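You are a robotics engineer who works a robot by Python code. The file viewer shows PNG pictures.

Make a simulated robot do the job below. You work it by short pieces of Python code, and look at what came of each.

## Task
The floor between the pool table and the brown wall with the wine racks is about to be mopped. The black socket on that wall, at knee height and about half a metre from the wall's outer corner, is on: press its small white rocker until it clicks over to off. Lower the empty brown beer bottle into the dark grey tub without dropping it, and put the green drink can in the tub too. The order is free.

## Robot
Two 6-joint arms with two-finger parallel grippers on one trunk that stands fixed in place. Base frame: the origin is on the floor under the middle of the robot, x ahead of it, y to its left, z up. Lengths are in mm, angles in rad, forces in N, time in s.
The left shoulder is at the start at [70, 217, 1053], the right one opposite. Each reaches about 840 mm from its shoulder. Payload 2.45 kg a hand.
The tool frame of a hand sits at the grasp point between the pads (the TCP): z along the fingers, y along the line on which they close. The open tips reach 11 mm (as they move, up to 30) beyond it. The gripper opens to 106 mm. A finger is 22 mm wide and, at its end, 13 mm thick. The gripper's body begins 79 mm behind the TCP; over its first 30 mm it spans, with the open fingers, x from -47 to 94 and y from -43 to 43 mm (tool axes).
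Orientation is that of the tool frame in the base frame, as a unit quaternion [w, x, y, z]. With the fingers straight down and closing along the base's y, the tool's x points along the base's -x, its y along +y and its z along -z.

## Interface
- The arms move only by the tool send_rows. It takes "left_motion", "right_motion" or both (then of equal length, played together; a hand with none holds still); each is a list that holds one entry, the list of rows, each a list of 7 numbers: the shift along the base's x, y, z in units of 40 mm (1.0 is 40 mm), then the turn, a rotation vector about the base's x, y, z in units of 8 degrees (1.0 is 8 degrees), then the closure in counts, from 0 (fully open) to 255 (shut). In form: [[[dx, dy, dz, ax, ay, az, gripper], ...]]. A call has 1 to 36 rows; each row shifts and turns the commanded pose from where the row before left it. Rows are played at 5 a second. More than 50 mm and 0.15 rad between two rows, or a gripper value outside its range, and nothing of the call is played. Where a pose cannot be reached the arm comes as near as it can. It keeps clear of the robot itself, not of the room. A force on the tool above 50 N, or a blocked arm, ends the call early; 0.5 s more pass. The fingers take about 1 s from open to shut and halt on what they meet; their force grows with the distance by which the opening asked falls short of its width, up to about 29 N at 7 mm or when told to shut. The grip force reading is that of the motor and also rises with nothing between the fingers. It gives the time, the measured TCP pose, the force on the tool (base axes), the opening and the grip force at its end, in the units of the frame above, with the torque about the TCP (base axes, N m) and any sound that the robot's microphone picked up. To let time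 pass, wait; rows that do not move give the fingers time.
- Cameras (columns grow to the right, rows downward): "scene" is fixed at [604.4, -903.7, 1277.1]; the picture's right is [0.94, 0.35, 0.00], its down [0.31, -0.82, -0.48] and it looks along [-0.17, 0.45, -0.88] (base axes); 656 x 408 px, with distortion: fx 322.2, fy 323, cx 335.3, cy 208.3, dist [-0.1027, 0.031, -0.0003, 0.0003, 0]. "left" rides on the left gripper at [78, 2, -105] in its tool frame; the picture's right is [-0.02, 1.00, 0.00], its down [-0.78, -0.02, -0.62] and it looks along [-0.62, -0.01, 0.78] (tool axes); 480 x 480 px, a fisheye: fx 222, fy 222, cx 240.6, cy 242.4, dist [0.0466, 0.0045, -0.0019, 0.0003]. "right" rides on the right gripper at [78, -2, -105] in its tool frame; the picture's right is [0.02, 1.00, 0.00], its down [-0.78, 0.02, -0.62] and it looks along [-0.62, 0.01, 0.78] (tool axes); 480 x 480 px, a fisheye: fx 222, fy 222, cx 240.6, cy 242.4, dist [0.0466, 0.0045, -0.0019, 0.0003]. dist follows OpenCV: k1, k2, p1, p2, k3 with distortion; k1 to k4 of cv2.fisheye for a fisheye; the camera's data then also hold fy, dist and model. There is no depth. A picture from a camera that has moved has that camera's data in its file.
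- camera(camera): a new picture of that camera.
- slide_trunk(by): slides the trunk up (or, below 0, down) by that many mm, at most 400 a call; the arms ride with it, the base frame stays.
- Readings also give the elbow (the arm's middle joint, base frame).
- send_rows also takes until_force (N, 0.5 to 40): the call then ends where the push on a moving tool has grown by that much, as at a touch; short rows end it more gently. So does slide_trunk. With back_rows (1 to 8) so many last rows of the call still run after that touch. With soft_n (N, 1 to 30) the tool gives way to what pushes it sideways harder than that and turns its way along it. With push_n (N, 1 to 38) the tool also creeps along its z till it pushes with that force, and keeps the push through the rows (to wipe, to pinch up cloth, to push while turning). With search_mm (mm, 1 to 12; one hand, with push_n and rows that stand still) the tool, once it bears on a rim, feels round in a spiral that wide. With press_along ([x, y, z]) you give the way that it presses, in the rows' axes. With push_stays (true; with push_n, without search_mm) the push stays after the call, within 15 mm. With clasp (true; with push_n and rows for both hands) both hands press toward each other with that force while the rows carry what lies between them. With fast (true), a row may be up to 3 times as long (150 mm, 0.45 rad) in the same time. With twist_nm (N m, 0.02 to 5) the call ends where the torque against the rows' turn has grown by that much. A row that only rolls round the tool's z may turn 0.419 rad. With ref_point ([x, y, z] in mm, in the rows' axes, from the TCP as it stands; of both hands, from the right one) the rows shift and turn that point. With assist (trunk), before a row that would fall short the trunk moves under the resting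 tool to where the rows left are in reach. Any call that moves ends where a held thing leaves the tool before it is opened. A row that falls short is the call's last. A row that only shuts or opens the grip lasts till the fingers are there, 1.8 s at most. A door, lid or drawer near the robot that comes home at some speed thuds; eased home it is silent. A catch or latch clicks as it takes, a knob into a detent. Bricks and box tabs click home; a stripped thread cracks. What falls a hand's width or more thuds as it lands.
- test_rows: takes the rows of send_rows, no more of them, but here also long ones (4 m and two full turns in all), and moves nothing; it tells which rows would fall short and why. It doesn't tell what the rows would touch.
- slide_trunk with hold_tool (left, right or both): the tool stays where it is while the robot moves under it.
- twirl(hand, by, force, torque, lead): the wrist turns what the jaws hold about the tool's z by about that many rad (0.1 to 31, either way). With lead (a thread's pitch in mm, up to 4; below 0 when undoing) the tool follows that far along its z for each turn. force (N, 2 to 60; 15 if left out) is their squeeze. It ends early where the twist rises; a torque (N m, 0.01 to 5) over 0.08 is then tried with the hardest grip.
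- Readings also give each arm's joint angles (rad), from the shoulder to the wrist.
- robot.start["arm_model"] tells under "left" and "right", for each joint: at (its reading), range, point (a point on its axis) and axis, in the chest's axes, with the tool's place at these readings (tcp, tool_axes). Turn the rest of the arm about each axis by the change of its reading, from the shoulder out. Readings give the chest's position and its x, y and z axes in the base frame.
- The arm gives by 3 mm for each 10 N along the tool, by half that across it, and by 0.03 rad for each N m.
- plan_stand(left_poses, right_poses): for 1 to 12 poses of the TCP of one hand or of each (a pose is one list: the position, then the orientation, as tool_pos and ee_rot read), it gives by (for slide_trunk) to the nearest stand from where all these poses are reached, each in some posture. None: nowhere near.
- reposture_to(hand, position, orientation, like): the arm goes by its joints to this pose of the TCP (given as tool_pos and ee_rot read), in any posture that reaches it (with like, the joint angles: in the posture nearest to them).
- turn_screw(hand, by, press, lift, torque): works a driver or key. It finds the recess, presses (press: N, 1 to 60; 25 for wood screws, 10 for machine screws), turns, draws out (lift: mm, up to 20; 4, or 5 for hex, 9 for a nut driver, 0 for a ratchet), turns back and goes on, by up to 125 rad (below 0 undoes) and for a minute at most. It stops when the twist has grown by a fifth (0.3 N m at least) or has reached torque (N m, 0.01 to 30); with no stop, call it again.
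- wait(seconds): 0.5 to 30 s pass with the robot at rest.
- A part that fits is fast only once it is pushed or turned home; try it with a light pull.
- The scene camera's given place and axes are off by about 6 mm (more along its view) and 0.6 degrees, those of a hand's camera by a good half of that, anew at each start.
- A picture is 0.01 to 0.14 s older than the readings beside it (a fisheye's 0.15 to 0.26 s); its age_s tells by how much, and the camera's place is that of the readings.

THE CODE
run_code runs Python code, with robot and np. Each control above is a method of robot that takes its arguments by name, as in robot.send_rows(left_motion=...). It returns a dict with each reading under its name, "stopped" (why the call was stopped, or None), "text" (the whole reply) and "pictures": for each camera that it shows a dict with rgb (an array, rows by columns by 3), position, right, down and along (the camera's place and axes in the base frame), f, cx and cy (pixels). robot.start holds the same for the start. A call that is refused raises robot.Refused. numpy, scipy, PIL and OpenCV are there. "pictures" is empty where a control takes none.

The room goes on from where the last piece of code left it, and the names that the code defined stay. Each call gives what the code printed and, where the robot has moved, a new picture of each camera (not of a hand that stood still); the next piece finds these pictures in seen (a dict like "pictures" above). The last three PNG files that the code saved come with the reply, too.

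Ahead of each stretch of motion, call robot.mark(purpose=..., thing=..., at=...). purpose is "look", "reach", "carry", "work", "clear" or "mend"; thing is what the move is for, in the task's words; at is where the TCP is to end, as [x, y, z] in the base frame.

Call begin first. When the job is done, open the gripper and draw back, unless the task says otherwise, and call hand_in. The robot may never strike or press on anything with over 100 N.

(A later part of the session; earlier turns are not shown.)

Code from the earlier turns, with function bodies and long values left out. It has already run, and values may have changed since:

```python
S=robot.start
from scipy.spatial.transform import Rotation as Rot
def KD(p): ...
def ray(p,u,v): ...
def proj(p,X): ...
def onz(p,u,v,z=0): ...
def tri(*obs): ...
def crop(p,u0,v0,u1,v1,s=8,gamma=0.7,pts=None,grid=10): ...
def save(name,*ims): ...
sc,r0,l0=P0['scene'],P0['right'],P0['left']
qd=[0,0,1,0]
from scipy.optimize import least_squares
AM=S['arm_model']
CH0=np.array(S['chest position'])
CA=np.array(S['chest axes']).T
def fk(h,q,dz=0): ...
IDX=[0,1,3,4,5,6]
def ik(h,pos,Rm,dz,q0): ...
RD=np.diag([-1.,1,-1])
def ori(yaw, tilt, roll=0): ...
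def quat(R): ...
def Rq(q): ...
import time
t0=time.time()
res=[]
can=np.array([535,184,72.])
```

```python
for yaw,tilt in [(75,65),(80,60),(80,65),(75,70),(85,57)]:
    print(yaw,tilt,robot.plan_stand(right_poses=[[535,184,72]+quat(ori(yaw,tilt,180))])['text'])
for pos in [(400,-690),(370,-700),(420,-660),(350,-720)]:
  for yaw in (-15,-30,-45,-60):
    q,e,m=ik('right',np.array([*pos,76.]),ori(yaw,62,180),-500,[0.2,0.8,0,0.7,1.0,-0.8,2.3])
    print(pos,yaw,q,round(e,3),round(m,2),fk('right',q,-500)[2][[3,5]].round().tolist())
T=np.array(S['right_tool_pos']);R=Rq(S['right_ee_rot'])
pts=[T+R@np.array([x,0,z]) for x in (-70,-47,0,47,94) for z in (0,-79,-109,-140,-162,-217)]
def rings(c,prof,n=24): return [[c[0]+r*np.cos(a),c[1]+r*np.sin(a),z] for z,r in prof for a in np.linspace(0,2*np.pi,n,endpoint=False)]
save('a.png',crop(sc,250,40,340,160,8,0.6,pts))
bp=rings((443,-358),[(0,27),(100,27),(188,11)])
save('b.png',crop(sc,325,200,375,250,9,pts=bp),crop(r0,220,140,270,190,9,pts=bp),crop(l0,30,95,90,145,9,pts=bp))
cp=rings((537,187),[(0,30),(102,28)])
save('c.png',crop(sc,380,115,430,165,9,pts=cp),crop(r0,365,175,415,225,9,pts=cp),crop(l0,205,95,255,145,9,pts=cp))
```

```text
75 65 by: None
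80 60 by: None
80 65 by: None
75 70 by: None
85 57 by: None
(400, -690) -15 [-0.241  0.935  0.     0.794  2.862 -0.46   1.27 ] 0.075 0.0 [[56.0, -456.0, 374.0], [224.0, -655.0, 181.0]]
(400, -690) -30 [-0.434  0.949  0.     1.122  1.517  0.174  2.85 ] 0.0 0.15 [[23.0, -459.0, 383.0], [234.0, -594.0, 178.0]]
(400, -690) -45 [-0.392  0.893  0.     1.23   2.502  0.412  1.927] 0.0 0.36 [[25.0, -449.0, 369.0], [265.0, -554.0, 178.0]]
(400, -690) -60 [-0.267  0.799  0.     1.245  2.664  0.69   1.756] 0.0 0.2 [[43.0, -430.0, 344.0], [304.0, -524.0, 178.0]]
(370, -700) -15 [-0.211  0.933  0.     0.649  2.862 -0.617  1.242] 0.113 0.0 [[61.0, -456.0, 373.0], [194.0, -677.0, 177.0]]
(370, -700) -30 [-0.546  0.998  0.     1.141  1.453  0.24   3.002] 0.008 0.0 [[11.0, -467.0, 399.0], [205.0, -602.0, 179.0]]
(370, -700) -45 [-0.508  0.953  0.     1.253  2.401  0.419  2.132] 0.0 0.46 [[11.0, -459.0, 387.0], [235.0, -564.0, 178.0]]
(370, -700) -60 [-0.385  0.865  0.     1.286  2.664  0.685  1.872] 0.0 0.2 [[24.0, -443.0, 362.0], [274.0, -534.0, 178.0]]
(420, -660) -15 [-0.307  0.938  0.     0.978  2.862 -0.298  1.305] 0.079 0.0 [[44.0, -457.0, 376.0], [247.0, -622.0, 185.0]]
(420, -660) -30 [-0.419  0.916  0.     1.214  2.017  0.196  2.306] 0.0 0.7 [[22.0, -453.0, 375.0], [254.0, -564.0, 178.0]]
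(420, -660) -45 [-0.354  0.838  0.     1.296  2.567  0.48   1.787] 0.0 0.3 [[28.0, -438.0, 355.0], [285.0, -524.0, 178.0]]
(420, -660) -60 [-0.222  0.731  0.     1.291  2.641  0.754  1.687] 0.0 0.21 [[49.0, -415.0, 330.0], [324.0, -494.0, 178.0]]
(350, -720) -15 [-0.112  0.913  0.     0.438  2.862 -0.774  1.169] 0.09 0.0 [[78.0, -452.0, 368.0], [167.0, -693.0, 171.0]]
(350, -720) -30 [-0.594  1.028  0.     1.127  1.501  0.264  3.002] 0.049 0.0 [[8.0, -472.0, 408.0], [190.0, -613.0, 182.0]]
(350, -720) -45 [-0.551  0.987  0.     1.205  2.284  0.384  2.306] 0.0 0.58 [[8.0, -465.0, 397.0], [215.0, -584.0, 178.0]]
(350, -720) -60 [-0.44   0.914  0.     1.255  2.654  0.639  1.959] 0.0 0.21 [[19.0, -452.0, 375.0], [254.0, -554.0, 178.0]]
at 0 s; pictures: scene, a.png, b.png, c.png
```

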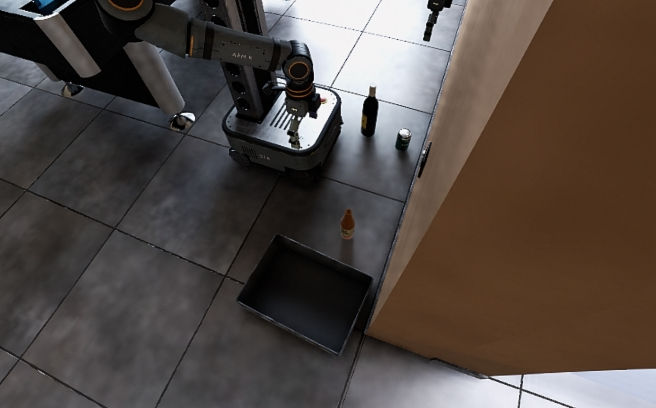

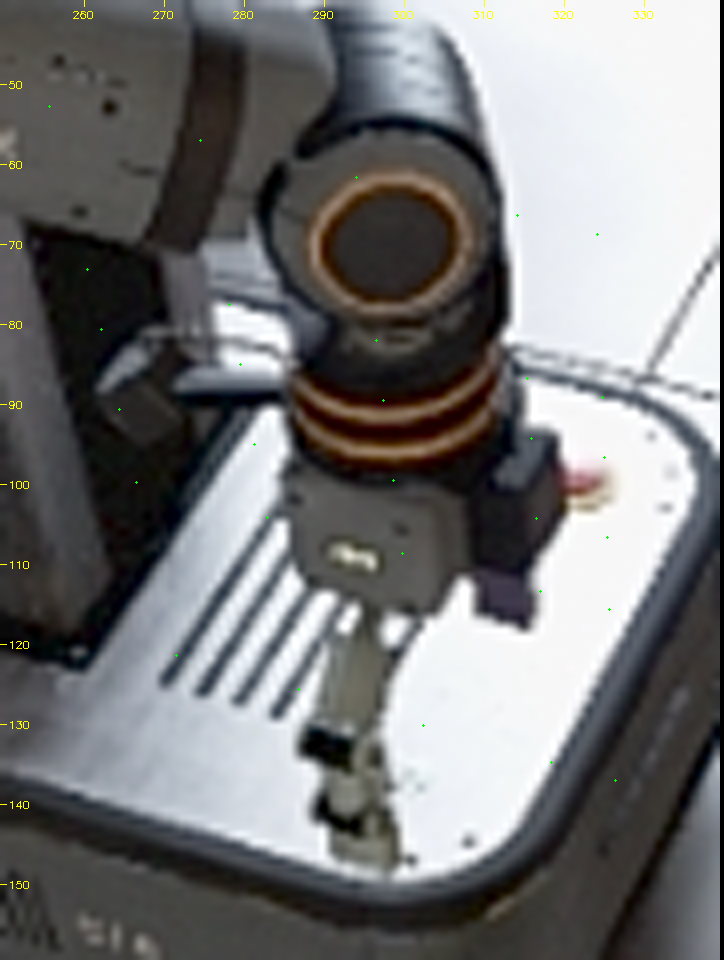

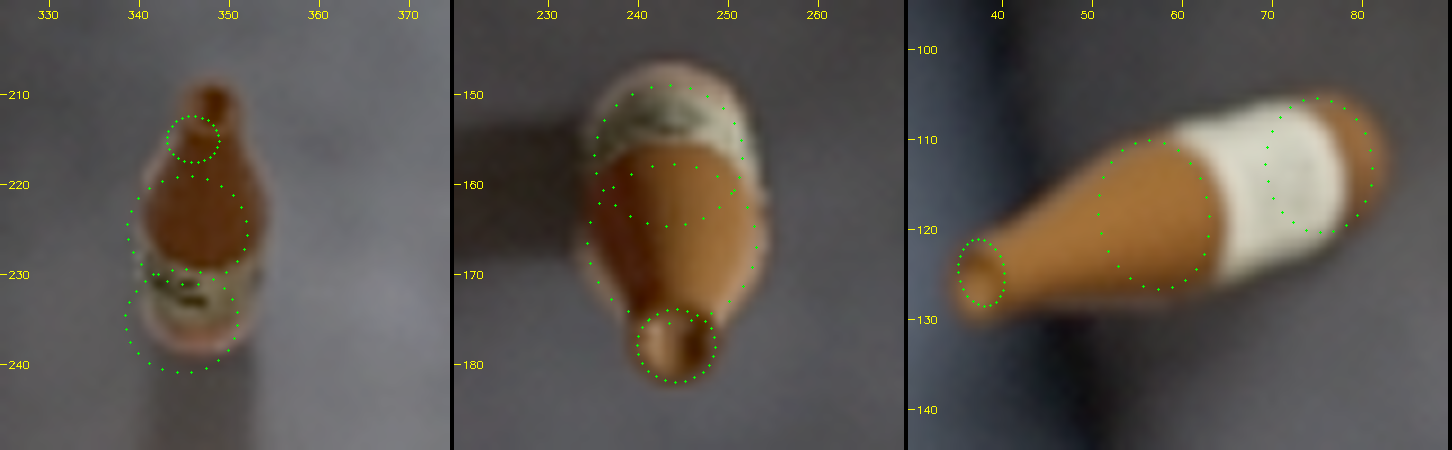

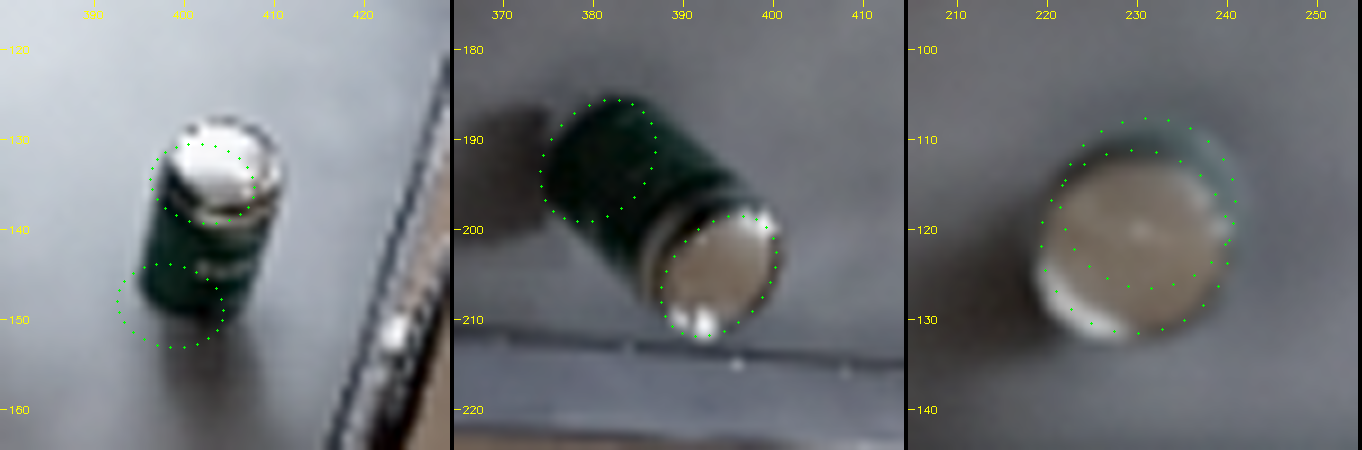

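```python
from scipy.spatial.transform import Slerp
def rows_from(poses,p0,R0):
    rows=[];p=np.array(p0,float);R=R0
    for (pp,RR,g) in poses:
        rv=Rot.from_matrix(RR@R.T).as_rotvec()
        rows.append([*((np.array(pp)-p)/40).tolist(),*(np.degrees(rv)/8).tolist(),float(np.clip(g,0,255))]); p=np.array(pp,float);R=RR
    return rows
def lin(p0,R0,p1,R1,n,g=0):
    sl=Slerp([0,1],Rot.from_matrix([R0,R1]))
    return [(np.array(p0)+(np.array(p1)-np.array(p0))*t,sl(t).as_matrix(),g) for t in np.linspace(0,1,n+1)[1:]]
pR=np.array(S['right_tool_pos']);RR0=Rq(S['right_ee_rot']);pL=np.array(S['left_tool_pos']);RL0=Rq(S['left_ee_rot'])
for yaw,tilt,dz in [(75,65,500),(80,65,500),(75,70,500),(80,70,520),(80,60,500)]:
    a=lin(pR,RR0,[480,-100,650],ori(110,30,180),10)+lin([480,-100,650],ori(110,30,180),[510,60,dz+120],ori(yaw,tilt,180),8)+lin([510,60,dz+120],ori(yaw,tilt,180),[535,184,dz+72],ori(yaw,tilt,180),6)
    b=lin(pL,RL0,[330,450,700],RL0,10)+lin([330,450,700],RL0,[330,450,700],RL0,14)
    r=robot.test_rows(right_motion=[rows_from(a,pR,RR0)],left_motion=[rows_from(b,pL,RL0)])
    print(yaw,tilt,dz,r['text'])
    print(robot.plan_stand(right_poses=[[535,184,72]+quat(ori(yaw,tilt,180))],left_poses=[[330,450,200]+qd])['text'])
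```

```text
75 65 500 left hand would fall short: row 9, 10 (row 9: the arm can't take that pose from this posture; short by 30.0 mm and 0.0 rad; the last pose is in reach with the trunk moved by 100.0 mm; with assist the robot looks for a place from which the rows are in reach)
right hand would fall short: row 5, 6, 7, 8, 20, 21, 22, 23, 24 (row 5: joint 5 at its end (1 is at the shoulder); short by 9.0 mm and 0.035 rad; no clear posture reaches the last pose from here; with assist the robot looks for a place from which the rows are in reach)
by: None
80 65 500 left hand would fall short: row 9, 10 (row 9: the arm can't take that pose from this posture; short by 30.0 mm and 0.0 rad; the last pose is in reach with the trunk moved by 100.0 mm; with assist the robot looks for a place from which the rows are in reach)
right hand would fall short: row 5, 6, 7, 8, 20, 21, 22, 23, 24 (row 5: joint 5 at its end (1 is at the shoulder); short by 9.0 mm and 0.035 rad; no clear posture reaches the last pose from here; with assist the robot looks for a place from which the rows are in reach)
by: None
75 70 500 left hand would fall short: row 9, 10 (row 9: the arm can't take that pose from this posture; short by 30.0 mm and 0.0 rad; the last pose is in reach with the trunk moved by 100.0 mm; with assist the robot looks for a place from which the rows are in reach)
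right hand would fall short: row 5, 6, 7, 8, 20, 21, 22, 23, 24 (row 5: joint 5 at its end (1 is at the shoulder); short by 9.0 mm and 0.035 rad; no clear posture reaches the last pose from here; with assist the robot looks for a place from which the rows are in reach)
by: None
80 70 520 left hand would fall short: row 9, 10 (row 9: the arm can't take that pose from this posture; short by 30.0 mm and 0.0 rad; the last pose is in reach with the trunk moved by 100.0 mm; with assist the robot looks for a place from which the rows are in reach)
right hand would fall short: row 5, 6, 7, 8, 21, 22, 23, 24 (row 5: joint 5 at its end (1 is at the shoulder); short by 9.0 mm and 0.035 rad; no clear posture reaches the last pose from here; with assist the robot looks for a place from which the rows are in reach)
by: None
80 60 500 left hand would fall short: row 9, 10 (row 9: the arm can't take that pose from this posture; short by 30.0 mm and 0.0 rad; the last pose is in reach with the trunk moved by 100.0 mm; with assist the robot looks for a place from which the rows are in reach)
right hand would fall short: row 5, 6, 7, 8, 19, 20, 21, 22, 23, 24 (row 5: joint 5 at its end (1 is at the shoulder); short by 9.0 mm and 0.035 rad; no clear posture reaches the last pose from here; with assist the robot looks for a place from which the rows are in reach)
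by: None
at 0 s; pictures: scene
```

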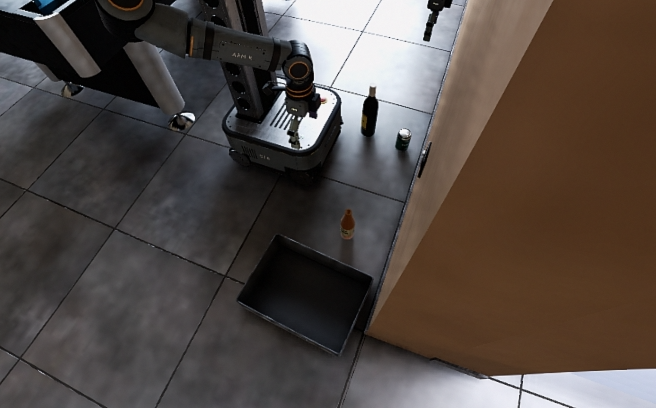

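```python
def jpath(h,qa,qb,n,dz=0,g=0,off=0):
    out=[]
    for t in np.linspace(0,1,n+1)[1:]:
        p,R,_=fk(h,np.array(qa)*(1-t)+np.array(qb)*t,dz); out.append((p+off,R,g))
    return out
qR0=np.array(S['right_joint angles']);qL0=np.array(S['left_joint angles'])
qLp=np.array([0.0,0.9,0,1.6,-0.8,-1.4,0])
for q1,q4 in [(0.455,0.652),(0.7,0.33),(0.33,0.7),(0.85,0.15)]:
    qa=np.array([q1,-0.1,0,q4,0.956,-0.892,1.384]); qb=qa.copy(); qb[1]=-0.4
    a=jpath('right',qR0,qa,16)+jpath('right',qa,qb,15)
    b=jpath('left',qL0,qLp,10)+jpath('left',qLp,qLp,21)
    r=robot.test_rows(right_motion=[rows_from(a,pR,RR0)],left_motion=[rows_from(b,pL,RL0)])
    print(q1,q4,r['text'])
```

```text
0.455 0.652 right hand would fall short: row 22, 23, 24, 25, 26, 27, 28, 29, 30, 31 (row 22: the arm would meet the robot's body; short by 11.0 mm and 0.017 rad; no clear posture reaches the last pose from here; with assist the robot looks for a place from which the rows are in reach)
0.7 0.33 right hand would fall short: row 25, 26, 27, 28, 29, 30, 31 (row 25: the arm would meet the robot's body; short by 6.0 mm and 0.0 rad; no clear posture reaches the last pose from here; with assist the robot looks for a place from which the rows are in reach)
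0.33 0.7 right hand would fall short: row 20, 21, 22, 23, 24, 25, 26, 27, 28, 29, 30, 31 (row 20: the arm would meet the robot's body; short by 8.0 mm and 0.017 rad; no clear posture reaches the last pose from here; with assist the robot looks for a place from which the rows are in reach)
0.85 0.15 right hand would fall short: row 26, 27, 28, 29, 30, 31 (row 26: the arm would meet the robot's body; short by 6.0 mm and 0.0 rad; no clear posture reaches the last pose from here; with assist the robot looks for a place from which the rows are in reach)
at 0 s; pictures: scene
```

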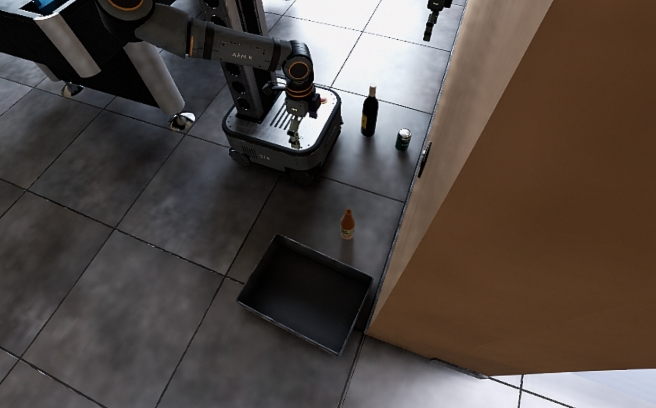

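```python
def boxpts(x0,x1,y0,y1,z0,z1,s=10):
    g=np.meshgrid(*[np.linspace(a,b,max(2,int(abs(b-a)/s)+1)) for a,b in((x0,x1),(y0,y1),(z0,z1))])
    return np.stack([a.ravel() for a in g],1)
def handpts(w):
    tip=11+19*np.sqrt(max(0,1-(w/106)**2))
    P=[]
    for s in(1,-1):
        P.append(boxpts(-11,11,s*w/2,s*(w/2+14),tip,tip-22,6))
        P.append(boxpts(-13,13,s*w/2,s*(w/2+24),tip-22,-79,8))
    P+=[boxpts(-27,27,-43,43,-79,-135,14),boxpts(-47,-27,-21,21,-79,-109),boxpts(-56,-27,-21,21,-105,-145),boxpts(62,102,-21,21,-92,-135),boxpts(27,80,-21,21,-120,-135)]
    return np.vstack(P)
def spheres(h,q,dz,w):
    p,R,J=fk(h,q,dz); H=handpts(w)@R.T+p
    C=[H];r=[np.zeros(len(H))];lab=['hand']*len(H)
    def seg(a,b,rad,n,l):
        C.append(np.linspace(a,b,n)); r.append(np.full(n,rad)); lab.extend([l]*n)
    seg(p-R[:,2]*150,p-R[:,2]*200,35,4,'j7'); seg(J[5],J[5],52,1,'wrist')
    ax=(J[5]-J[4])/np.linalg.norm(J[5]-J[4]); seg(J[5]-ax*40,J[4]-ax*90,44,14,'fore'); seg(J[3],J[3],62,1,'elbow'); seg(J[1],J[3],60,10,'upper')
    return np.vstack(C),np.concatenate(r),lab
WINE=np.array([345,231.]); BOT=np.array([442,-359.]); CAN=np.array([537,187.])
TUB=np.array([[193,-503],[603,-538],[581,-832],[173,-794.]]);RIM=122
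def cyl(C,c,r,z0,z1):
    dr=np.hypot(C[:,0]-c[0],C[:,1]-c[1])-r; dzz=np.maximum(z0-C[:,2],C[:,2]-z1)
    return np.hypot(np.maximum(dr,0),np.maximum(dzz,0))+np.minimum(np.maximum(dr,dzz),0)
def tubd(C):
    d=[]
    for i in range(4):
        a,b=TUB[i],TUB[(i+1)%4]; t=np.clip((C[:,:2]-a)@(b-a)/((b-a)@(b-a)),0,1)
        dh=np.linalg.norm(C[:,:2]-a-t[:,None]*(b-a),axis=1); d.append(np.hypot(dh,np.maximum(C[:,2]-RIM,0))-4)
    return np.min(d,0)
def clear(h,q,dz,w,bot=None):
    C,r,lab=spheres(h,q,dz,w)
    D={'wine':np.minimum(cyl(C,WINE,39,0,220),cyl(C,WINE,17,0,302)),'wall':np.minimum(650-C[:,0],np.hypot(np.maximum(630-C[:,0],0),np.maximum(C[:,2]-70,0))),'floor':C[:,2],'tub':tubd(C)}
    if bot is not None: D['bot']=np.minimum(cyl(C,bot,30,0,145),cyl(C,bot,20,0,197))
    return {k:(int((v-r).min()),lab[int((v-r).argmin())]) for k,v in D.items()}
print('left steep')
for dz in(-370,-400,-450):
  for yaw,tilt in[(0,0),(-60,30),(-75,30),(-90,30),(-75,40),(-90,40),(-100,35)]:
    q,e,m=ik('left',np.array([*CAN,90]),ori(yaw,tilt,0),dz,[0.5,0.1,0,0.7,-0.5,-0.9,1.3])
    if e<1e-3: print(dz,yaw,tilt,q,round(m,2),clear('left',q,dz,95))
print('left flat')
for dz in(-480,-520):
  for yaw,tilt in[(-70,60),(-75,60),(-80,60),(-70,70),(-75,70),(-80,55)]:
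    q,e,m=ik('left',np.array([*CAN,36]),ori(yaw,tilt,180),dz,[0.5,0.2,0,0.7,-1.3,-1.3,-1.3])
    if e<1e-3: print(dz,yaw,tilt,q,round(m,2),clear('left',q,dz,95))
print('right flat in tub')
for dz in(-500,-520):
 for pos in[(420,-700),(400,-730),(440,-720),(380,-720)]:
  for yaw in(-30,-40,-50):
    q,e,m=ik('right',np.array([*pos,40.]),ori(yaw,55,180),dz,[-0.3,0.9,0,1.1,2.3,0.3,2])
    if e<1e-3: print(dz,pos,yaw,q,round(m,2),clear('right',q,dz,90))
```

```text
left steep
-370 0 0 [ 0.514 -0.053  0.     0.73  -0.049 -1.245  0.042] 0.35 {'wine': (23, 'fore'), 'wall': (56, 'hand'), 'floor': (70, 'hand'), 'tub': (640, 'hand')}
-370 -60 30 [ 0.314  0.125  0.     0.92   0.669 -1.064 -1.353] 0.53 {'wine': (-12, 'fore'), 'wall': (31, 'hand'), 'floor': (67, 'hand'), 'tub': (661, 'hand')}
-370 -75 30 [ 0.455  0.135  0.     0.709  0.703 -1.152 -1.653] 0.54 {'wine': (5, 'fore'), 'wall': (29, 'hand'), 'floor': (67, 'hand'), 'tub': (673, 'hand')}
-370 -75 40 [ 0.53   0.178  0.     0.496  0.968 -1.124 -1.877] 0.46 {'wine': (18, 'fore'), 'wall': (30, 'hand'), 'floor': (68, 'hand'), 'tub': (672, 'hand')}
-400 0 0 [ 0.456 -0.057  0.     0.919 -0.052 -1.376  0.035] 0.34 {'wine': (2, 'fore'), 'wall': (56, 'hand'), 'floor': (70, 'hand'), 'tub': (640, 'hand')}
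-400 -60 30 [ 0.265  0.137  0.     1.086  0.646 -1.158 -1.274] 0.54 {'wine': (-19, 'fore'), 'wall': (31, 'hand'), 'floor': (67, 'hand'), 'tub': (661, 'hand')}
-400 -75 30 [ 0.384  0.146  0.     0.916  0.685 -1.258 -1.559] 0.55 {'wine': (-8, 'fore'), 'wall': (29, 'hand'), 'floor': (67, 'hand'), 'tub': (673, 'hand')}
-400 -90 30 [ 0.539  0.14   0.     0.68   0.664 -1.33  -1.845] 0.54 {'wine': (5, 'fore'), 'wall': (26, 'hand'), 'floor': (67, 'hand'), 'tub': (688, 'hand')}
-400 -75 40 [ 0.411  0.194  0.     0.789  0.936 -1.226 -1.722] 0.6 {'wine': (8, 'fore'), 'wall': (30, 'hand'), 'floor': (68, 'hand'), 'tub': (672, 'hand')}
-400 -90 40 [ 0.748  0.179  0.     0.228  0.879 -1.256 -2.107] 0.19 {'wine': (36, 'fore'), 'wall': (25, 'hand'), 'floor': (68, 'hand'), 'tub': (686, 'hand')}
-450 0 0 [ 0.412 -0.064  0.     1.141 -0.059 -1.554  0.027] 0.34 {'wine': (-19, 'fore'), 'wall': (56, 'hand'), 'floor': (70, 'hand'), 'tub': (640, 'hand')}
-450 -60 30 [ 0.221  0.157  0.     1.301  0.632 -1.296 -1.167] 0.56 {'wine': (-16, 'fore'), 'wall': (31, 'hand'), 'floor': (67, 'hand'), 'tub': (661, 'hand')}
-450 -75 30 [ 0.325  0.167  0.     1.158  0.679 -1.402 -1.443] 0.57 {'wine': (-11, 'fore'), 'wall': (29, 'hand'), 'floor': (67, 'hand'), 'tub': (673, 'hand')}
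-450 -90 30 [ 0.447  0.158  0.     0.983  0.667 -1.498 -1.714] 0.51 {'wine': (-12, 'fore'), 'wall': (26, 'hand'), 'floor': (67, 'hand'), 'tub': (688, 'hand')}
-450 -75 40 [ 0.324  0.222  0.     1.074  0.923 -1.348 -1.557] 0.62 {'wine': (12, 'fore'), 'wall': (30, 'hand'), 'floor': (68, 'hand'), 'tub': (672, 'hand')}
-450 -90 40 [ 0.498  0.206  0.     0.821  0.879 -1.479 -1.833] 0.53 {'wine': (6, 'fore'), 'wall': (25, 'hand'), 'floor': (68, 'hand'), 'tub': (686, 'hand')}
-450 -100 35 [ 0.585  0.168  0.     0.734  0.724 -1.539 -1.956] 0.47 {'wine': (-4, 'fore'), 'wall': (25, 'hand'), 'floor': (67, 'hand'), 'tub': (687, 'hand')}
left flat
right flat in tub
-500 (420, -700) -30 [-0.163  0.844  0.     0.872  2.2   -0.08   1.968] 0.66 {'wine': (507, 'upper'), 'wall': (160, 'hand'), 'floor': (18, 'hand'), 'tub': (34, 'fore')}
-500 (400, -730) -30 [-0.111  0.859  0.     0.716  2.579 -0.197  1.57 ] 0.28 {'wine': (507, 'upper'), 'wall': (180, 'hand'), 'floor': (18, 'hand'), 'tub': (15, 'hand')}
-500 (440, -720) -30 [ 0.051  0.805  0.     0.635  2.237 -0.198  1.789] 0.6 {'wine': (507, 'upper'), 'wall': (140, 'hand'), 'floor': (18, 'hand'), 'tub': (28, 'hand')}
-500 (380, -720) -40 [-0.29   0.88   0.     0.969  2.651  0.108  1.705] 0.21 {'wine': (507, 'upper'), 'wall': (194, 'hand'), 'floor': (18, 'hand'), 'tub': (15, 'wrist')}
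-500 (380, -720) -50 [-0.262  0.848  0.     1.029  2.814  0.323  1.601] 0.05 {'wine': (507, 'upper'), 'wall': (189, 'hand'), 'floor': (18, 'hand'), 'tub': (29, 'wrist')}
-520 (420, -700) -30 [-0.252  0.909  0.     0.988  1.43  -0.047  2.833] 0.17 {'wine': (498, 'upper'), 'wall': (160, 'hand'), 'floor': (18, 'hand'), 'tub': (33, 'fore')}
-520 (400, -730) -30 [-0.222  0.925  0.     0.856  2.525 -0.131  1.733] 0.34 {'wine': (498, 'upper'), 'wall': (180, 'hand'), 'floor': (18, 'hand'), 'tub': (15, 'hand')}
-520 (440, -720) -30 [-0.058  0.863  0.     0.791  1.95  -0.148  2.18 ] 0.76 {'wine': (498, 'upper'), 'wall': (140, 'hand'), 'floor': (18, 'hand'), 'tub': (28, 'hand')}
-520 (380, -720) -40 [-0.381  0.953  0.     1.074  2.754  0.163  1.701] 0.11 {'wine': (498, 'upper'), 'wall': (194, 'hand'), 'floor': (18, 'hand'), 'tub': (15, 'wrist')}
at 0 s; pictures: none, as the robot has not moved
```

```python
out=[]
for tilt,z,roll in[(0,92,0),(10,92,0),(20,90,0),(30,90,0),(40,85,0),(50,80,0),(60,78,0),(70,76,180),(55,36,180),(60,36,180),(65,36,180),(70,38,180),(75,42,180)]:
  best=[]
  for yaw in([0,-45,-90] if tilt==0 else [-50,-60,-70,-80,-90,-105,-130,-180]):
    for dz in range(-320,-521,-20):
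        q,e,m=ik('left',np.array([*CAN,z]),ori(yaw,tilt,roll),dz,[0.5,0.1,0,0.7,0.7,-1.1,-1.5 if roll==0 else 1.3])
        if e<1e-3 and q[3]>0.38:
            c=clear('left',q,dz,90); best.append((min(c['wine'][0],c['wall'][0]+15),yaw,dz,q,c))
  best.sort(key=lambda a:-a[0])
  for b in best[:3]: print(tilt,z,roll,b[1],b[2],b[3],{k:v for k,v in b[4].items() if k!='tub'})
```

```text
0 92 0 0 -340 [ 0.634 -0.049  0.     0.433 -0.045 -1.068  0.051] {'wine': (52, 'fore'), 'wall': (56, 'hand'), 'floor': (70, 'hand')}
0 92 0 -45 -340 [ 0.634 -0.049  0.     0.433 -0.045 -1.068 -0.735] {'wine': (52, 'fore'), 'wall': (41, 'hand'), 'floor': (70, 'hand')}
0 92 0 -90 -340 [ 0.634 -0.049  0.     0.432 -0.045 -1.067 -1.52 ] {'wine': (52, 'fore'), 'wall': (33, 'hand'), 'floor': (70, 'hand')}
10 92 0 -90 -340 [ 0.654  0.014  0.     0.387  0.214 -1.053 -1.686] {'wine': (48, 'fore'), 'wall': (31, 'hand'), 'floor': (69, 'hand')}
10 92 0 -60 -320 [ 0.6    0.005  0.     0.405  0.195 -0.927 -1.161] {'wine': (43, 'fore'), 'wall': (34, 'hand'), 'floor': (69, 'hand')}
10 92 0 -80 -340 [ 0.583  0.013  0.     0.511  0.208 -1.073 -1.501] {'wine': (37, 'fore'), 'wall': (32, 'hand'), 'floor': (69, 'hand')}
20 90 0 -80 -340 [ 0.621  0.072  0.     0.396  0.479 -1.023 -1.691] {'wine': (36, 'fore'), 'wall': (31, 'hand'), 'floor': (66, 'hand')}
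20 90 0 -105 -380 [ 0.683  0.07   0.     0.436  0.407 -1.258 -2.034] {'wine': (34, 'fore'), 'wall': (28, 'hand'), 'floor': (66, 'hand')}
20 90 0 -90 -360 [ 0.612  0.075  0.     0.486  0.451 -1.156 -1.811] {'wine': (30, 'fore'), 'wall': (29, 'hand'), 'floor': (66, 'hand')}
30 90 0 -90 -380 [ 0.625  0.132  0.     0.467  0.674 -1.23  -1.927] {'wine': (25, 'fore'), 'wall': (27, 'hand'), 'floor': (66, 'hand')}
30 90 0 -80 -360 [ 0.568  0.13   0.     0.491  0.715 -1.118 -1.805] {'wine': (22, 'fore'), 'wall': (30, 'hand'), 'floor': (66, 'hand')}
30 90 0 -70 -340 [ 0.525  0.122  0.     0.488  0.746 -0.992 -1.689] {'wine': (19, 'fore'), 'wall': (31, 'hand'), 'floor': (66, 'hand')}
40 85 0 -70 -360 [ 0.522  0.17   0.     0.452  1.005 -1.036 -1.863] {'wine': (16, 'fore'), 'wall': (30, 'hand'), 'floor': (61, 'hand')}
40 85 0 -80 -480 [ 0.352  0.233  0.     1.112  0.922 -1.452 -1.578] {'wine': (15, 'fore'), 'wall': (27, 'hand'), 'floor': (61, 'hand')}
40 85 0 -70 -460 [ 0.269  0.227  0.     1.165  0.919 -1.307 -1.453] {'wine': (13, 'fore'), 'wall': (30, 'hand'), 'floor': (61, 'hand')}
50 80 0 -80 -460 [ 0.422  0.253  0.     0.83   1.135 -1.383 -1.804] {'wine': (27, 'fore'), 'wall': (26, 'hand'), 'floor': (58, 'hand')}
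50 80 0 -70 -420 [ 0.367  0.234  0.     0.779  1.187 -1.19  -1.79 ] {'wine': (25, 'fore'), 'wall': (30, 'hand'), 'floor': (58, 'hand')}
50 80 0 -70 -440 [ 0.318  0.248  0.     0.916  1.174 -1.224 -1.702] {'wine': (24, 'fore'), 'wall': (30, 'hand'), 'floor': (58, 'hand')}
60 78 0 -80 -460 [ 0.547  0.265  0.     0.508  1.321 -1.403 -2.037] {'wine': (34, 'fore'), 'wall': (26, 'hand'), 'floor': (35, 'hand')}
60 78 0 -70 -420 [ 0.515  0.246  0.     0.412  1.426 -1.224 -2.093] {'wine': (32, 'fore'), 'wall': (29, 'hand'), 'floor': (35, 'hand')}
60 78 0 -70 -520 [ 0.232  0.33   0.     1.159  1.394 -1.304 -1.602] {'wine': (31, 'fore'), 'wall': (29, 'hand'), 'floor': (35, 'hand')}
70 76 180 -70 -520 [ 0.271  0.329  0.     0.98   1.604 -1.327  1.347] {'wine': (39, 'fore'), 'wall': (29, 'hand'), 'floor': (58, 'hand')}
70 76 180 -60 -520 [ 0.124  0.334  0.     1.176  1.641 -1.122  1.454] {'wine': (36, 'fore'), 'wall': (31, 'hand'), 'floor': (58, 'hand')}
70 76 180 -70 -500 [ 0.314  0.311  0.     0.859  1.601 -1.329  1.263] {'wine': (35, 'fore'), 'wall': (29, 'hand'), 'floor': (58, 'hand')}
55 36 180 -70 -520 [ 0.272  0.286  0.     1.036  1.282 -1.27   1.481] {'wine': (19, 'fore'), 'wall': (25, 'hand'), 'floor': (14, 'hand')}
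55 36 180 -80 -480 [ 0.575  0.245  0.     0.447  1.232 -1.339  1.092] {'wine': (17, 'fore'), 'wall': (23, 'hand'), 'floor': (14, 'hand')}
55 36 180 -70 -500 [ 0.307  0.27   0.     0.925  1.287 -1.248  1.404] {'wine': (16, 'fore'), 'wall': (25, 'hand'), 'floor': (14, 'hand')}
60 36 180 -70 -520 [ 0.292  0.293  0.     0.95   1.396 -1.275  1.384] {'wine': (25, 'fore'), 'wall': (26, 'hand'), 'floor': (15, 'hand')}
60 36 180 -60 -520 [ 0.155  0.294  0.     1.135  1.411 -1.101  1.528] {'wine': (22, 'fore'), 'wall': (30, 'hand'), 'floor': (15, 'hand')}
60 36 180 -70 -500 [ 0.338  0.277  0.     0.821  1.401 -1.26   1.297] {'wine': (21, 'fore'), 'wall': (26, 'hand'), 'floor': (15, 'hand')}
65 36 180 -70 -520 [ 0.324  0.295  0.     0.843  1.502 -1.295  1.28 ] {'wine': (28, 'fore'), 'wall': (26, 'hand'), 'floor': (17, 'hand')}
65 36 180 -60 -520 [ 0.17   0.296  0.     1.055  1.542 -1.108  1.411] {'wine': (27, 'fore'), 'wall': (30, 'hand'), 'floor': (17, 'hand')}
65 36 180 -60 -500 [ 0.212  0.278  0.     0.937  1.559 -1.107  1.323] {'wine': (24, 'fore'), 'wall': (30, 'hand'), 'floor': (17, 'hand')}
70 38 180 -60 -520 [ 0.191  0.296  0.     0.971  1.664 -1.134  1.3  ] {'wine': (31, 'fore'), 'wall': (30, 'hand'), 'floor': (20, 'hand')}
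70 38 180 -70 -520 [ 0.367  0.294  0.     0.723  1.599 -1.331  1.176] {'wine': (30, 'fore'), 'wall': (26, 'hand'), 'floor': (20, 'hand')}
70 38 180 -60 -500 [ 0.243  0.278  0.     0.835  1.68  -1.143  1.205] {'wine': (28, 'fore'), 'wall': (30, 'hand'), 'floor': (20, 'hand')}
75 42 180 -60 -520 [ 0.219  0.294  0.     0.884  1.774 -1.176  1.197] {'wine': (33, 'fore'), 'wall': (30, 'hand'), 'floor': (15, 'hand')}
75 42 180 -60 -500 [ 0.284  0.276  0.     0.724  1.786 -1.197  1.095] {'wine': (30, 'fore'), 'wall': (30, 'hand'), 'floor': (15, 'hand')}
75 42 180 -70 -520 [ 0.425  0.291  0.     0.582  1.683 -1.383  1.071] {'wine': (30, 'fore'), 'wall': (27, 'hand'), 'floor': (15, 'hand')}
at 0 s; pictures: none, as the robot has not moved
```

```python
from scipy.spatial import cKDTree
for yaw in(-60,-65,-70):
    Rg=ori(yaw,70,180); pg=np.array([*CAN,37.])-6*Rg[:,2]
    print(yaw,robot.plan_stand(left_poses=[pg.tolist()+quat(Rg)])['text'])
    for dz in(-490,-505,-520):
        q,e,m=ik('left',pg,Rg,dz,[0.3,0.3,0,0.9,1.6,-1.2,1.3]); print('  ',dz,q,round(e,4),clear('left',q,dz,100))
dz=-330
for c in[(450,-50,240),(480,-50,240),(450,-40,220),(480,-60,220)]:
  for yl,yr,tr in[(-75,60,20),(-80,80,20),(-80,100,20),(-75,45,25),(-75,75,25)]:
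    c=np.array(c,float); Rl=ori(yl,70,180); pl=c+[0,0,37]-6*Rl[:,2]; Rr=ori(yr,tr,0); pr=c+[0,0,82]-14*Rr[:,2]
    ql,el,_=ik('left',pl,Rl,dz,[0.3,0,0,1.2,1.2,-1.2,1.3]); qr,er,_=ik('right',pr,Rr,dz,[0.3,0,0,1.4,0.3,-1.5,-1.])
    a=handpts(85)@Rl.T+pl;b=handpts(85)@Rr.T+pr
    print(c,yl,yr,tr,ql,round(el,3),qr,round(er,3),'gap',cKDTree(a).query(b)[0].min().round(),clear('left',ql,dz,60)['wine'])
wp=rings(WINE,[(0,38),(180,38),(235,15),(300,15)])
save('a.png',crop(sc,345,75,395,145,8,pts=wp),crop(r0,385,125,480,200,7,pts=wp),crop(l0,220,10,275,80,7,pts=wp))
```

```text
-60 by: -500.0
   -490 [ 0.265  0.28   0.     0.769  1.697 -1.154  1.157] 0.0 {'wine': (31, 'fore'), 'wall': (30, 'hand'), 'floor': (21, 'hand'), 'tub': (664, 'hand')}
   -505 [ 0.218  0.294  0.     0.884  1.685 -1.145  1.233] 0.0 {'wine': (33, 'fore'), 'wall': (30, 'hand'), 'floor': (21, 'hand'), 'tub': (664, 'hand')}
   -520 [ 0.181  0.308  0.     0.982  1.674 -1.138  1.301] 0.0 {'wine': (36, 'fore'), 'wall': (30, 'hand'), 'floor': (21, 'hand'), 'tub': (664, 'hand')}
-65 by: None
   -490 [ 0.371  0.281  0.     0.611  1.657 -1.253  1.083] 0.0 {'wine': (30, 'fore'), 'wall': (28, 'hand'), 'floor': (21, 'hand'), 'tub': (668, 'hand')}
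   -505 [ 0.309  0.295  0.     0.756  1.651 -1.246  1.172] 0.0 {'wine': (34, 'fore'), 'wall': (28, 'hand'), 'floor': (21, 'hand'), 'tub': (668, 'hand')}
   -520 [ 0.264  0.309  0.     0.869  1.647 -1.24   1.246] 0.0 {'wine': (37, 'fore'), 'wall': (28, 'hand'), 'floor': (21, 'hand'), 'tub': (668, 'hand')}
-70 by: None
   -490 [ 0.553  0.276  0.     0.314  1.599 -1.348  0.939] 0.0 {'wine': (23, 'fore'), 'wall': (25, 'hand'), 'floor': (21, 'hand'), 'tub': (672, 'hand')}
   -505 [ 0.424  0.291  0.     0.583  1.604 -1.341  1.088] 0.0 {'wine': (30, 'fore'), 'wall': (25, 'hand'), 'floor': (21, 'hand'), 'tub': (672, 'hand')}
   -520 [ 0.361  0.305  0.     0.73   1.607 -1.338  1.177] 0.0 {'wine': (35, 'fore'), 'wall': (25, 'hand'), 'floor': (21, 'hand'), 'tub': (672, 'hand')}
[450. -50. 240.] -75 60 20 [-0.061 -0.182  0.     1.487  1.065 -1.262  1.527] 0.0 [ 0.031 -0.401  0.     1.921 -0.061 -1.796 -1.091] 0.056 gap 8.0 (40, 'fore')
[450. -50. 240.] -80 80 20 [ 0.    -0.161  0.     1.424  1.081 -1.336  1.5  ] 0.0 [ 0.098 -0.387  0.     1.855 -0.046 -1.887 -1.387] 0.0 gap 14.0 (38, 'fore')
[450. -50. 240.] -80 100 20 [ 0.    -0.161  0.     1.424  1.081 -1.336  1.5  ] 0.0 [ 0.192 -0.336  0.     1.747  0.02  -1.987 -1.665] 0.0 gap 21.0 (38, 'fore')
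[450. -50. 240.] -75 45 25 [-0.061 -0.182  0.     1.487  1.065 -1.262  1.527] 0.0 [-0.068 -0.401  0.     2.003 -0.011 -1.663 -0.885] 0.09 gap 10.0 (40, 'fore')
[450. -50. 240.] -75 75 25 [-0.061 -0.182  0.     1.487  1.065 -1.262  1.527] 0.0 [ 0.055 -0.332  0.     1.897  0.092 -1.836 -1.281] 0.0 gap 10.0 (40, 'fore')
[480. -50. 240.] -75 60 20 [ 0.044 -0.165  0.     1.375  1.084 -1.244  1.526] 0.0 [ 0.115 -0.401  0.     1.825 -0.095 -1.766 -1.064] 0.011 gap 8.0 (42, 'fore')
[480. -50. 240.] -80 80 20 [ 0.107 -0.147  0.     1.304  1.101 -1.318  1.493] 0.0 [ 0.201 -0.331  0.     1.736  0.016 -1.866 -1.336] 0.0 gap 14.0 (41, 'fore')
[480. -50. 240.] -80 100 20 [ 0.107 -0.147  0.     1.304  1.101 -1.318  1.493] 0.0 [ 0.294 -0.29   0.     1.619  0.076 -1.955 -1.627] 0.0 gap 21.0 (41, 'fore')
[480. -50. 240.] -75 45 25 [ 0.044 -0.165  0.     1.375  1.084 -1.244  1.526] 0.0 [ 0.021 -0.401  0.     1.909 -0.05  -1.64  -0.854] 0.048 gap 10.0 (42, 'fore')
[480. -50. 240.] -75 75 25 [ 0.044 -0.165  0.     1.375  1.084 -1.244  1.526] 0.0 [ 0.156 -0.284  0.     1.782  0.141 -1.813 -1.239] 0.0 gap 10.0 (42, 'fore')
[450. -40. 220.] -75 60 20 [-0.044 -0.143  0.     1.411  1.121 -1.237  1.471] 0.0 [ 0.016 -0.401  0.     1.866 -0.051 -1.731 -1.091] 0.069 gap 8.0 (20, 'fore')
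[450. -40. 220.] -80 80 20 [ 0.018 -0.126  0.     1.346  1.131 -1.313  1.443] 0.0 [ 0.079 -0.401  0.     1.804 -0.058 -1.82  -1.393] 0.002 gap 14.0 (19, 'fore')
[450. -40. 220.] -80 100 20 [ 0.018 -0.126  0.     1.346  1.131 -1.313  1.443] 0.0 [ 0.175 -0.353  0.     1.697 -0.    -1.921 -1.675] 0.0 gap 21.0 (19, 'fore')
[450. -40. 220.] -75 45 25 [-0.044 -0.143  0.     1.411  1.121 -1.237  1.471] 0.0 [-0.083 -0.401  0.     1.945 -0.001 -1.596 -0.889] 0.102 gap 10.0 (20, 'fore')
[450. -40. 220.] -75 75 25 [-0.044 -0.143  0.     1.411  1.121 -1.237  1.471] 0.0 [ 0.035 -0.354  0.     1.847  0.069 -1.769 -1.299] 0.0 gap 10.0 (20, 'fore')
[480. -60. 220.] -75 60 20 [ 0.066 -0.178  0.     1.28   1.095 -1.205  1.462] 0.0 [ 0.095 -0.356  0.     1.799 -0.055 -1.718 -1.058] 0.0 gap 8.0 (39, 'fore')
[480. -60. 220.] -80 80 20 [ 0.131 -0.16   0.     1.206  1.107 -1.278  1.428] 0.0 [ 0.184 -0.282  0.     1.705  0.065 -1.819 -1.336] 0.0 gap 14.0 (38, 'fore')
[480. -60. 220.] -80 100 20 [ 0.131 -0.16   0.     1.206  1.107 -1.278  1.428] 0.0 [ 0.278 -0.248  0.     1.588  0.115 -1.908 -1.635] 0.0 gap 21.0 (38, 'fore')
[480. -60. 220.] -75 45 25 [ 0.066 -0.178  0.     1.28   1.095 -1.205  1.462] 0.0 [-0.014 -0.401  0.     1.892 -0.077 -1.574 -0.865] 0.001 gap 10.0 (39, 'fore')
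[480. -60. 220.] -75 75 25 [ 0.066 -0.178  0.     1.28   1.095 -1.205  1.462] 0.0 [ 0.14  -0.234  0.     1.747  0.191 -1.763 -1.242] 0.0 gap 10.0 (39, 'fore')
at 0 s; pictures: scene, a.png
```

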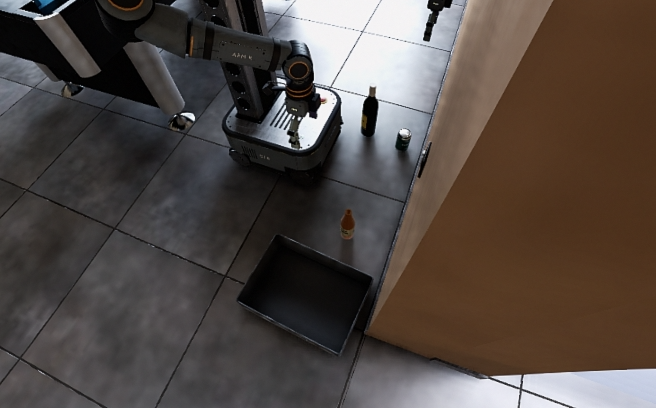

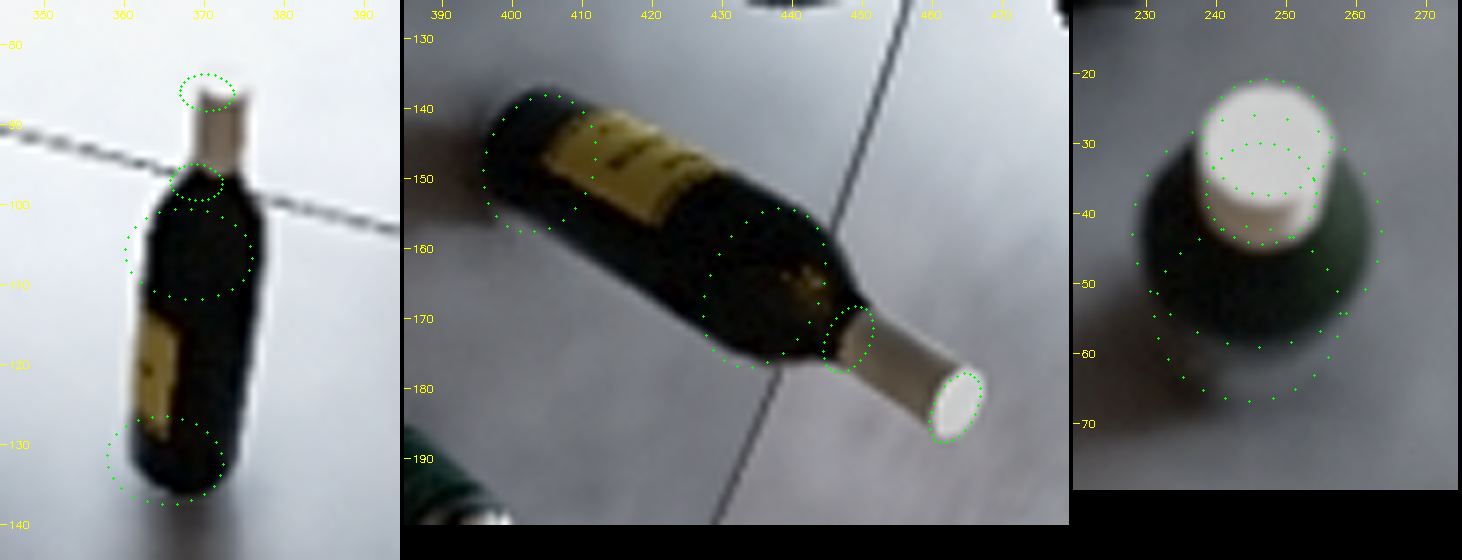

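```python
def ho(c,yl,yr,tr,ct=0):
    c=np.array(c,float)
    ax=np.array([-np.sin(np.radians(yl)),np.cos(np.radians(yl)),0]); Rc=Rot.from_rotvec(ax*np.radians(ct)).as_matrix()
    Rl=Rc@ori(yl,70,180); pl=c+Rc@[0,0,37]-6*Rl[:,2]; Rr=Rc@ori(yr,tr,0); pr=c+Rc@[0,0,82]-12*Rr[:,2]
    return pl,Rl,pr,Rr
out=[]
for dz in(-330,-290):
 for x in(480,520):
  for y in(-30,-45,-60):
   for z in(200,235,270):
    for yl,yr,tr,ct in[(-85,90,30,0),(-85,90,25,0),(-85,90,25,10),(-85,90,30,10),(-85,90,35,0)]:
     pl,Rl,pr,Rr=ho((x,y,z),yl,yr,tr,ct)
     ql,el,ml=ik('left',pl,Rl,dz,[0.3,0,0,1.2,1.2,-1.2,1.3]); qr,er,mr=ik('right',pr,Rr,dz,[0.3,0,0,1.4,0.3,-1.5,-1.])
     if max(el,er)<1e-3:
        sl=ql[1]+0.07+0.27*ql[0]; sr=qr[1]+0.07+0.27*qr[0]
        out.append((round(min(sl,sr),3),dz,x,y,z,yl,yr,tr,ct,ql,qr,clear('left',ql,dz,60)['wine']))
out.sort(key=lambda a:-a[0])
for key in[(30,0),(25,0),(35,0),(25,10),(30,10)]:
    for o in [o for o in out if o[7:9]==key][:5]: print(*o)
    pl,Rl,pr,Rr=ho((500,0,200),-85,90,*key); print('gap',cKDTree(handpts(85)@Rl.T+pl).query(handpts(85)@Rr.T+pr)[0].min().round(),cKDTree(handpts(60)@Rl.T+pl).query(handpts(60)@Rr.T+pr)[0].min().round())
```

```text
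0.054 -290 520 -60 235 -85 90 30 0 [ 0.439 -0.121  0.     0.704  1.197 -1.265  1.221] [ 0.345 -0.11   0.     1.382  0.424 -1.697 -1.474] (73, 'fore')
0.053 -330 520 -60 200 -85 90 30 0 [ 0.423 -0.122  0.     0.746  1.187 -1.275  1.246] [ 0.346 -0.111  0.     1.396  0.423 -1.71  -1.468] (43, 'fore')
0.033 -290 520 -60 270 -85 90 30 0 [ 0.355 -0.133  0.     0.946  1.139 -1.327  1.373] [ 0.36  -0.118  0.     1.47   0.423 -1.789 -1.429] (86, 'fore')
0.029 -330 520 -60 235 -85 90 30 0 [ 0.347 -0.135  0.     0.974  1.133 -1.335  1.392] [ 0.363 -0.119  0.     1.481  0.424 -1.802 -1.422] (54, 'fore')
0.016 -290 520 -45 235 -85 90 30 0 [ 0.43  -0.094  0.     0.723  1.213 -1.288  1.223] [ 0.347 -0.148  0.     1.374  0.387 -1.688 -1.47 ] (67, 'fore')
gap 16.0 12.0
0.007 -290 520 -60 235 -85 90 25 0 [ 0.439 -0.121  0.     0.704  1.197 -1.265  1.221] [ 0.35  -0.158  0.     1.397  0.291 -1.72  -1.47 ] (73, 'fore')
0.006 -330 520 -60 200 -85 90 25 0 [ 0.423 -0.122  0.     0.746  1.187 -1.275  1.246] [ 0.351 -0.159  0.     1.41   0.29  -1.734 -1.466] (43, 'fore')
-0.0 -290 520 -60 270 -85 90 25 0 [ 0.355 -0.133  0.     0.946  1.139 -1.327  1.373] [ 0.367 -0.17   0.     1.481  0.286 -1.816 -1.437] (86, 'fore')
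-0.001 -330 520 -60 235 -85 90 25 0 [ 0.347 -0.135  0.     0.974  1.133 -1.335  1.392] [ 0.37  -0.171  0.     1.491  0.286 -1.829 -1.432] (54, 'fore')
-0.004 -330 520 -60 270 -85 90 25 0 [ 0.305 -0.148  0.     1.143  1.094 -1.391  1.509] [ 0.401 -0.182  0.     1.559  0.285 -1.92  -1.398] (70, 'fore')
gap 17.0 13.0
0.068 -290 520 -60 235 -85 90 35 0 [ 0.439 -0.121  0.     0.704  1.197 -1.265  1.221] [ 0.341 -0.065  0.     1.358  0.553 -1.669 -1.485] (73, 'fore')
0.062 -330 520 -60 200 -85 90 35 0 [ 0.423 -0.122  0.     0.746  1.187 -1.275  1.246] [ 0.342 -0.065  0.     1.372  0.553 -1.681 -1.477] (43, 'fore')
0.06 -290 520 -45 235 -85 90 35 0 [ 0.43  -0.094  0.     0.723  1.213 -1.288  1.223] [ 0.343 -0.102  0.     1.353  0.516 -1.661 -1.481] (67, 'fore')
0.059 -330 520 -45 200 -85 90 35 0 [ 0.415 -0.096  0.     0.763  1.204 -1.297  1.247] [ 0.344 -0.104  0.     1.367  0.516 -1.674 -1.473] (35, 'fore')
0.055 -290 520 -45 270 -85 90 35 0 [ 0.349 -0.104  0.     0.96   1.162 -1.346  1.373] [ 0.354 -0.111  0.     1.445  0.516 -1.75  -1.427] (81, 'fore')
gap 15.0 11.0
0.073 -290 520 -30 200 -85 90 25 10 [ 0.447 -0.107  0.     0.693  1.034 -1.217  1.27 ] [ 0.362 -0.095  0.     1.213  0.522 -1.57  -1.533] (71, 'fore')
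0.06 -290 520 -45 200 -85 90 25 10 [ 0.458 -0.133  0.     0.67   1.018 -1.193  1.271] [ 0.36  -0.061  0.     1.22   0.554 -1.58  -1.541] (78, 'fore')
0.049 -290 520 -30 235 -85 90 25 10 [ 0.362 -0.118  0.     0.938  0.975 -1.303  1.413] [ 0.358 -0.103  0.     1.327  0.517 -1.664 -1.476] (84, 'fore')
0.045 -330 520 -30 200 -85 90 25 10 [ 0.353 -0.12   0.     0.967  0.969 -1.314  1.43 ] [ 0.359 -0.104  0.     1.341  0.516 -1.677 -1.469] (51, 'fore')
0.039 -290 520 -60 200 -85 90 25 10 [ 0.472 -0.158  0.     0.641  1.005 -1.167  1.269] [ 0.359 -0.026  0.     1.223  0.586 -1.588 -1.549] (86, 'fore')
gap 17.0 13.0
0.083 -290 520 -30 200 -85 90 30 10 [ 0.447 -0.107  0.     0.693  1.034 -1.217  1.27 ] [ 0.365 -0.057  0.     1.176  0.645 -1.547 -1.564] (71, 'fore')
0.06 -290 520 -45 200 -85 90 30 10 [ 0.458 -0.133  0.     0.67   1.018 -1.193  1.271] [ 0.363 -0.024  0.     1.18   0.676 -1.556 -1.573] (78, 'fore')
0.049 -290 520 -30 235 -85 90 30 10 [ 0.362 -0.118  0.     0.938  0.975 -1.303  1.413] [ 0.356 -0.062  0.     1.297  0.641 -1.636 -1.496] (84, 'fore')
0.045 -330 520 -30 200 -85 90 30 10 [ 0.353 -0.12   0.     0.967  0.969 -1.314  1.43 ] [ 0.356 -0.063  0.     1.312  0.641 -1.648 -1.487] (51, 'fore')
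0.039 -290 520 -60 200 -85 90 30 10 [ 0.472 -0.158  0.     0.641  1.005 -1.167  1.269] [ 0.363  0.01   0.     1.18   0.707 -1.565 -1.583] (86, 'fore')
gap 16.0 12.0
at 0 s; pictures: none, as the robot has not moved
```

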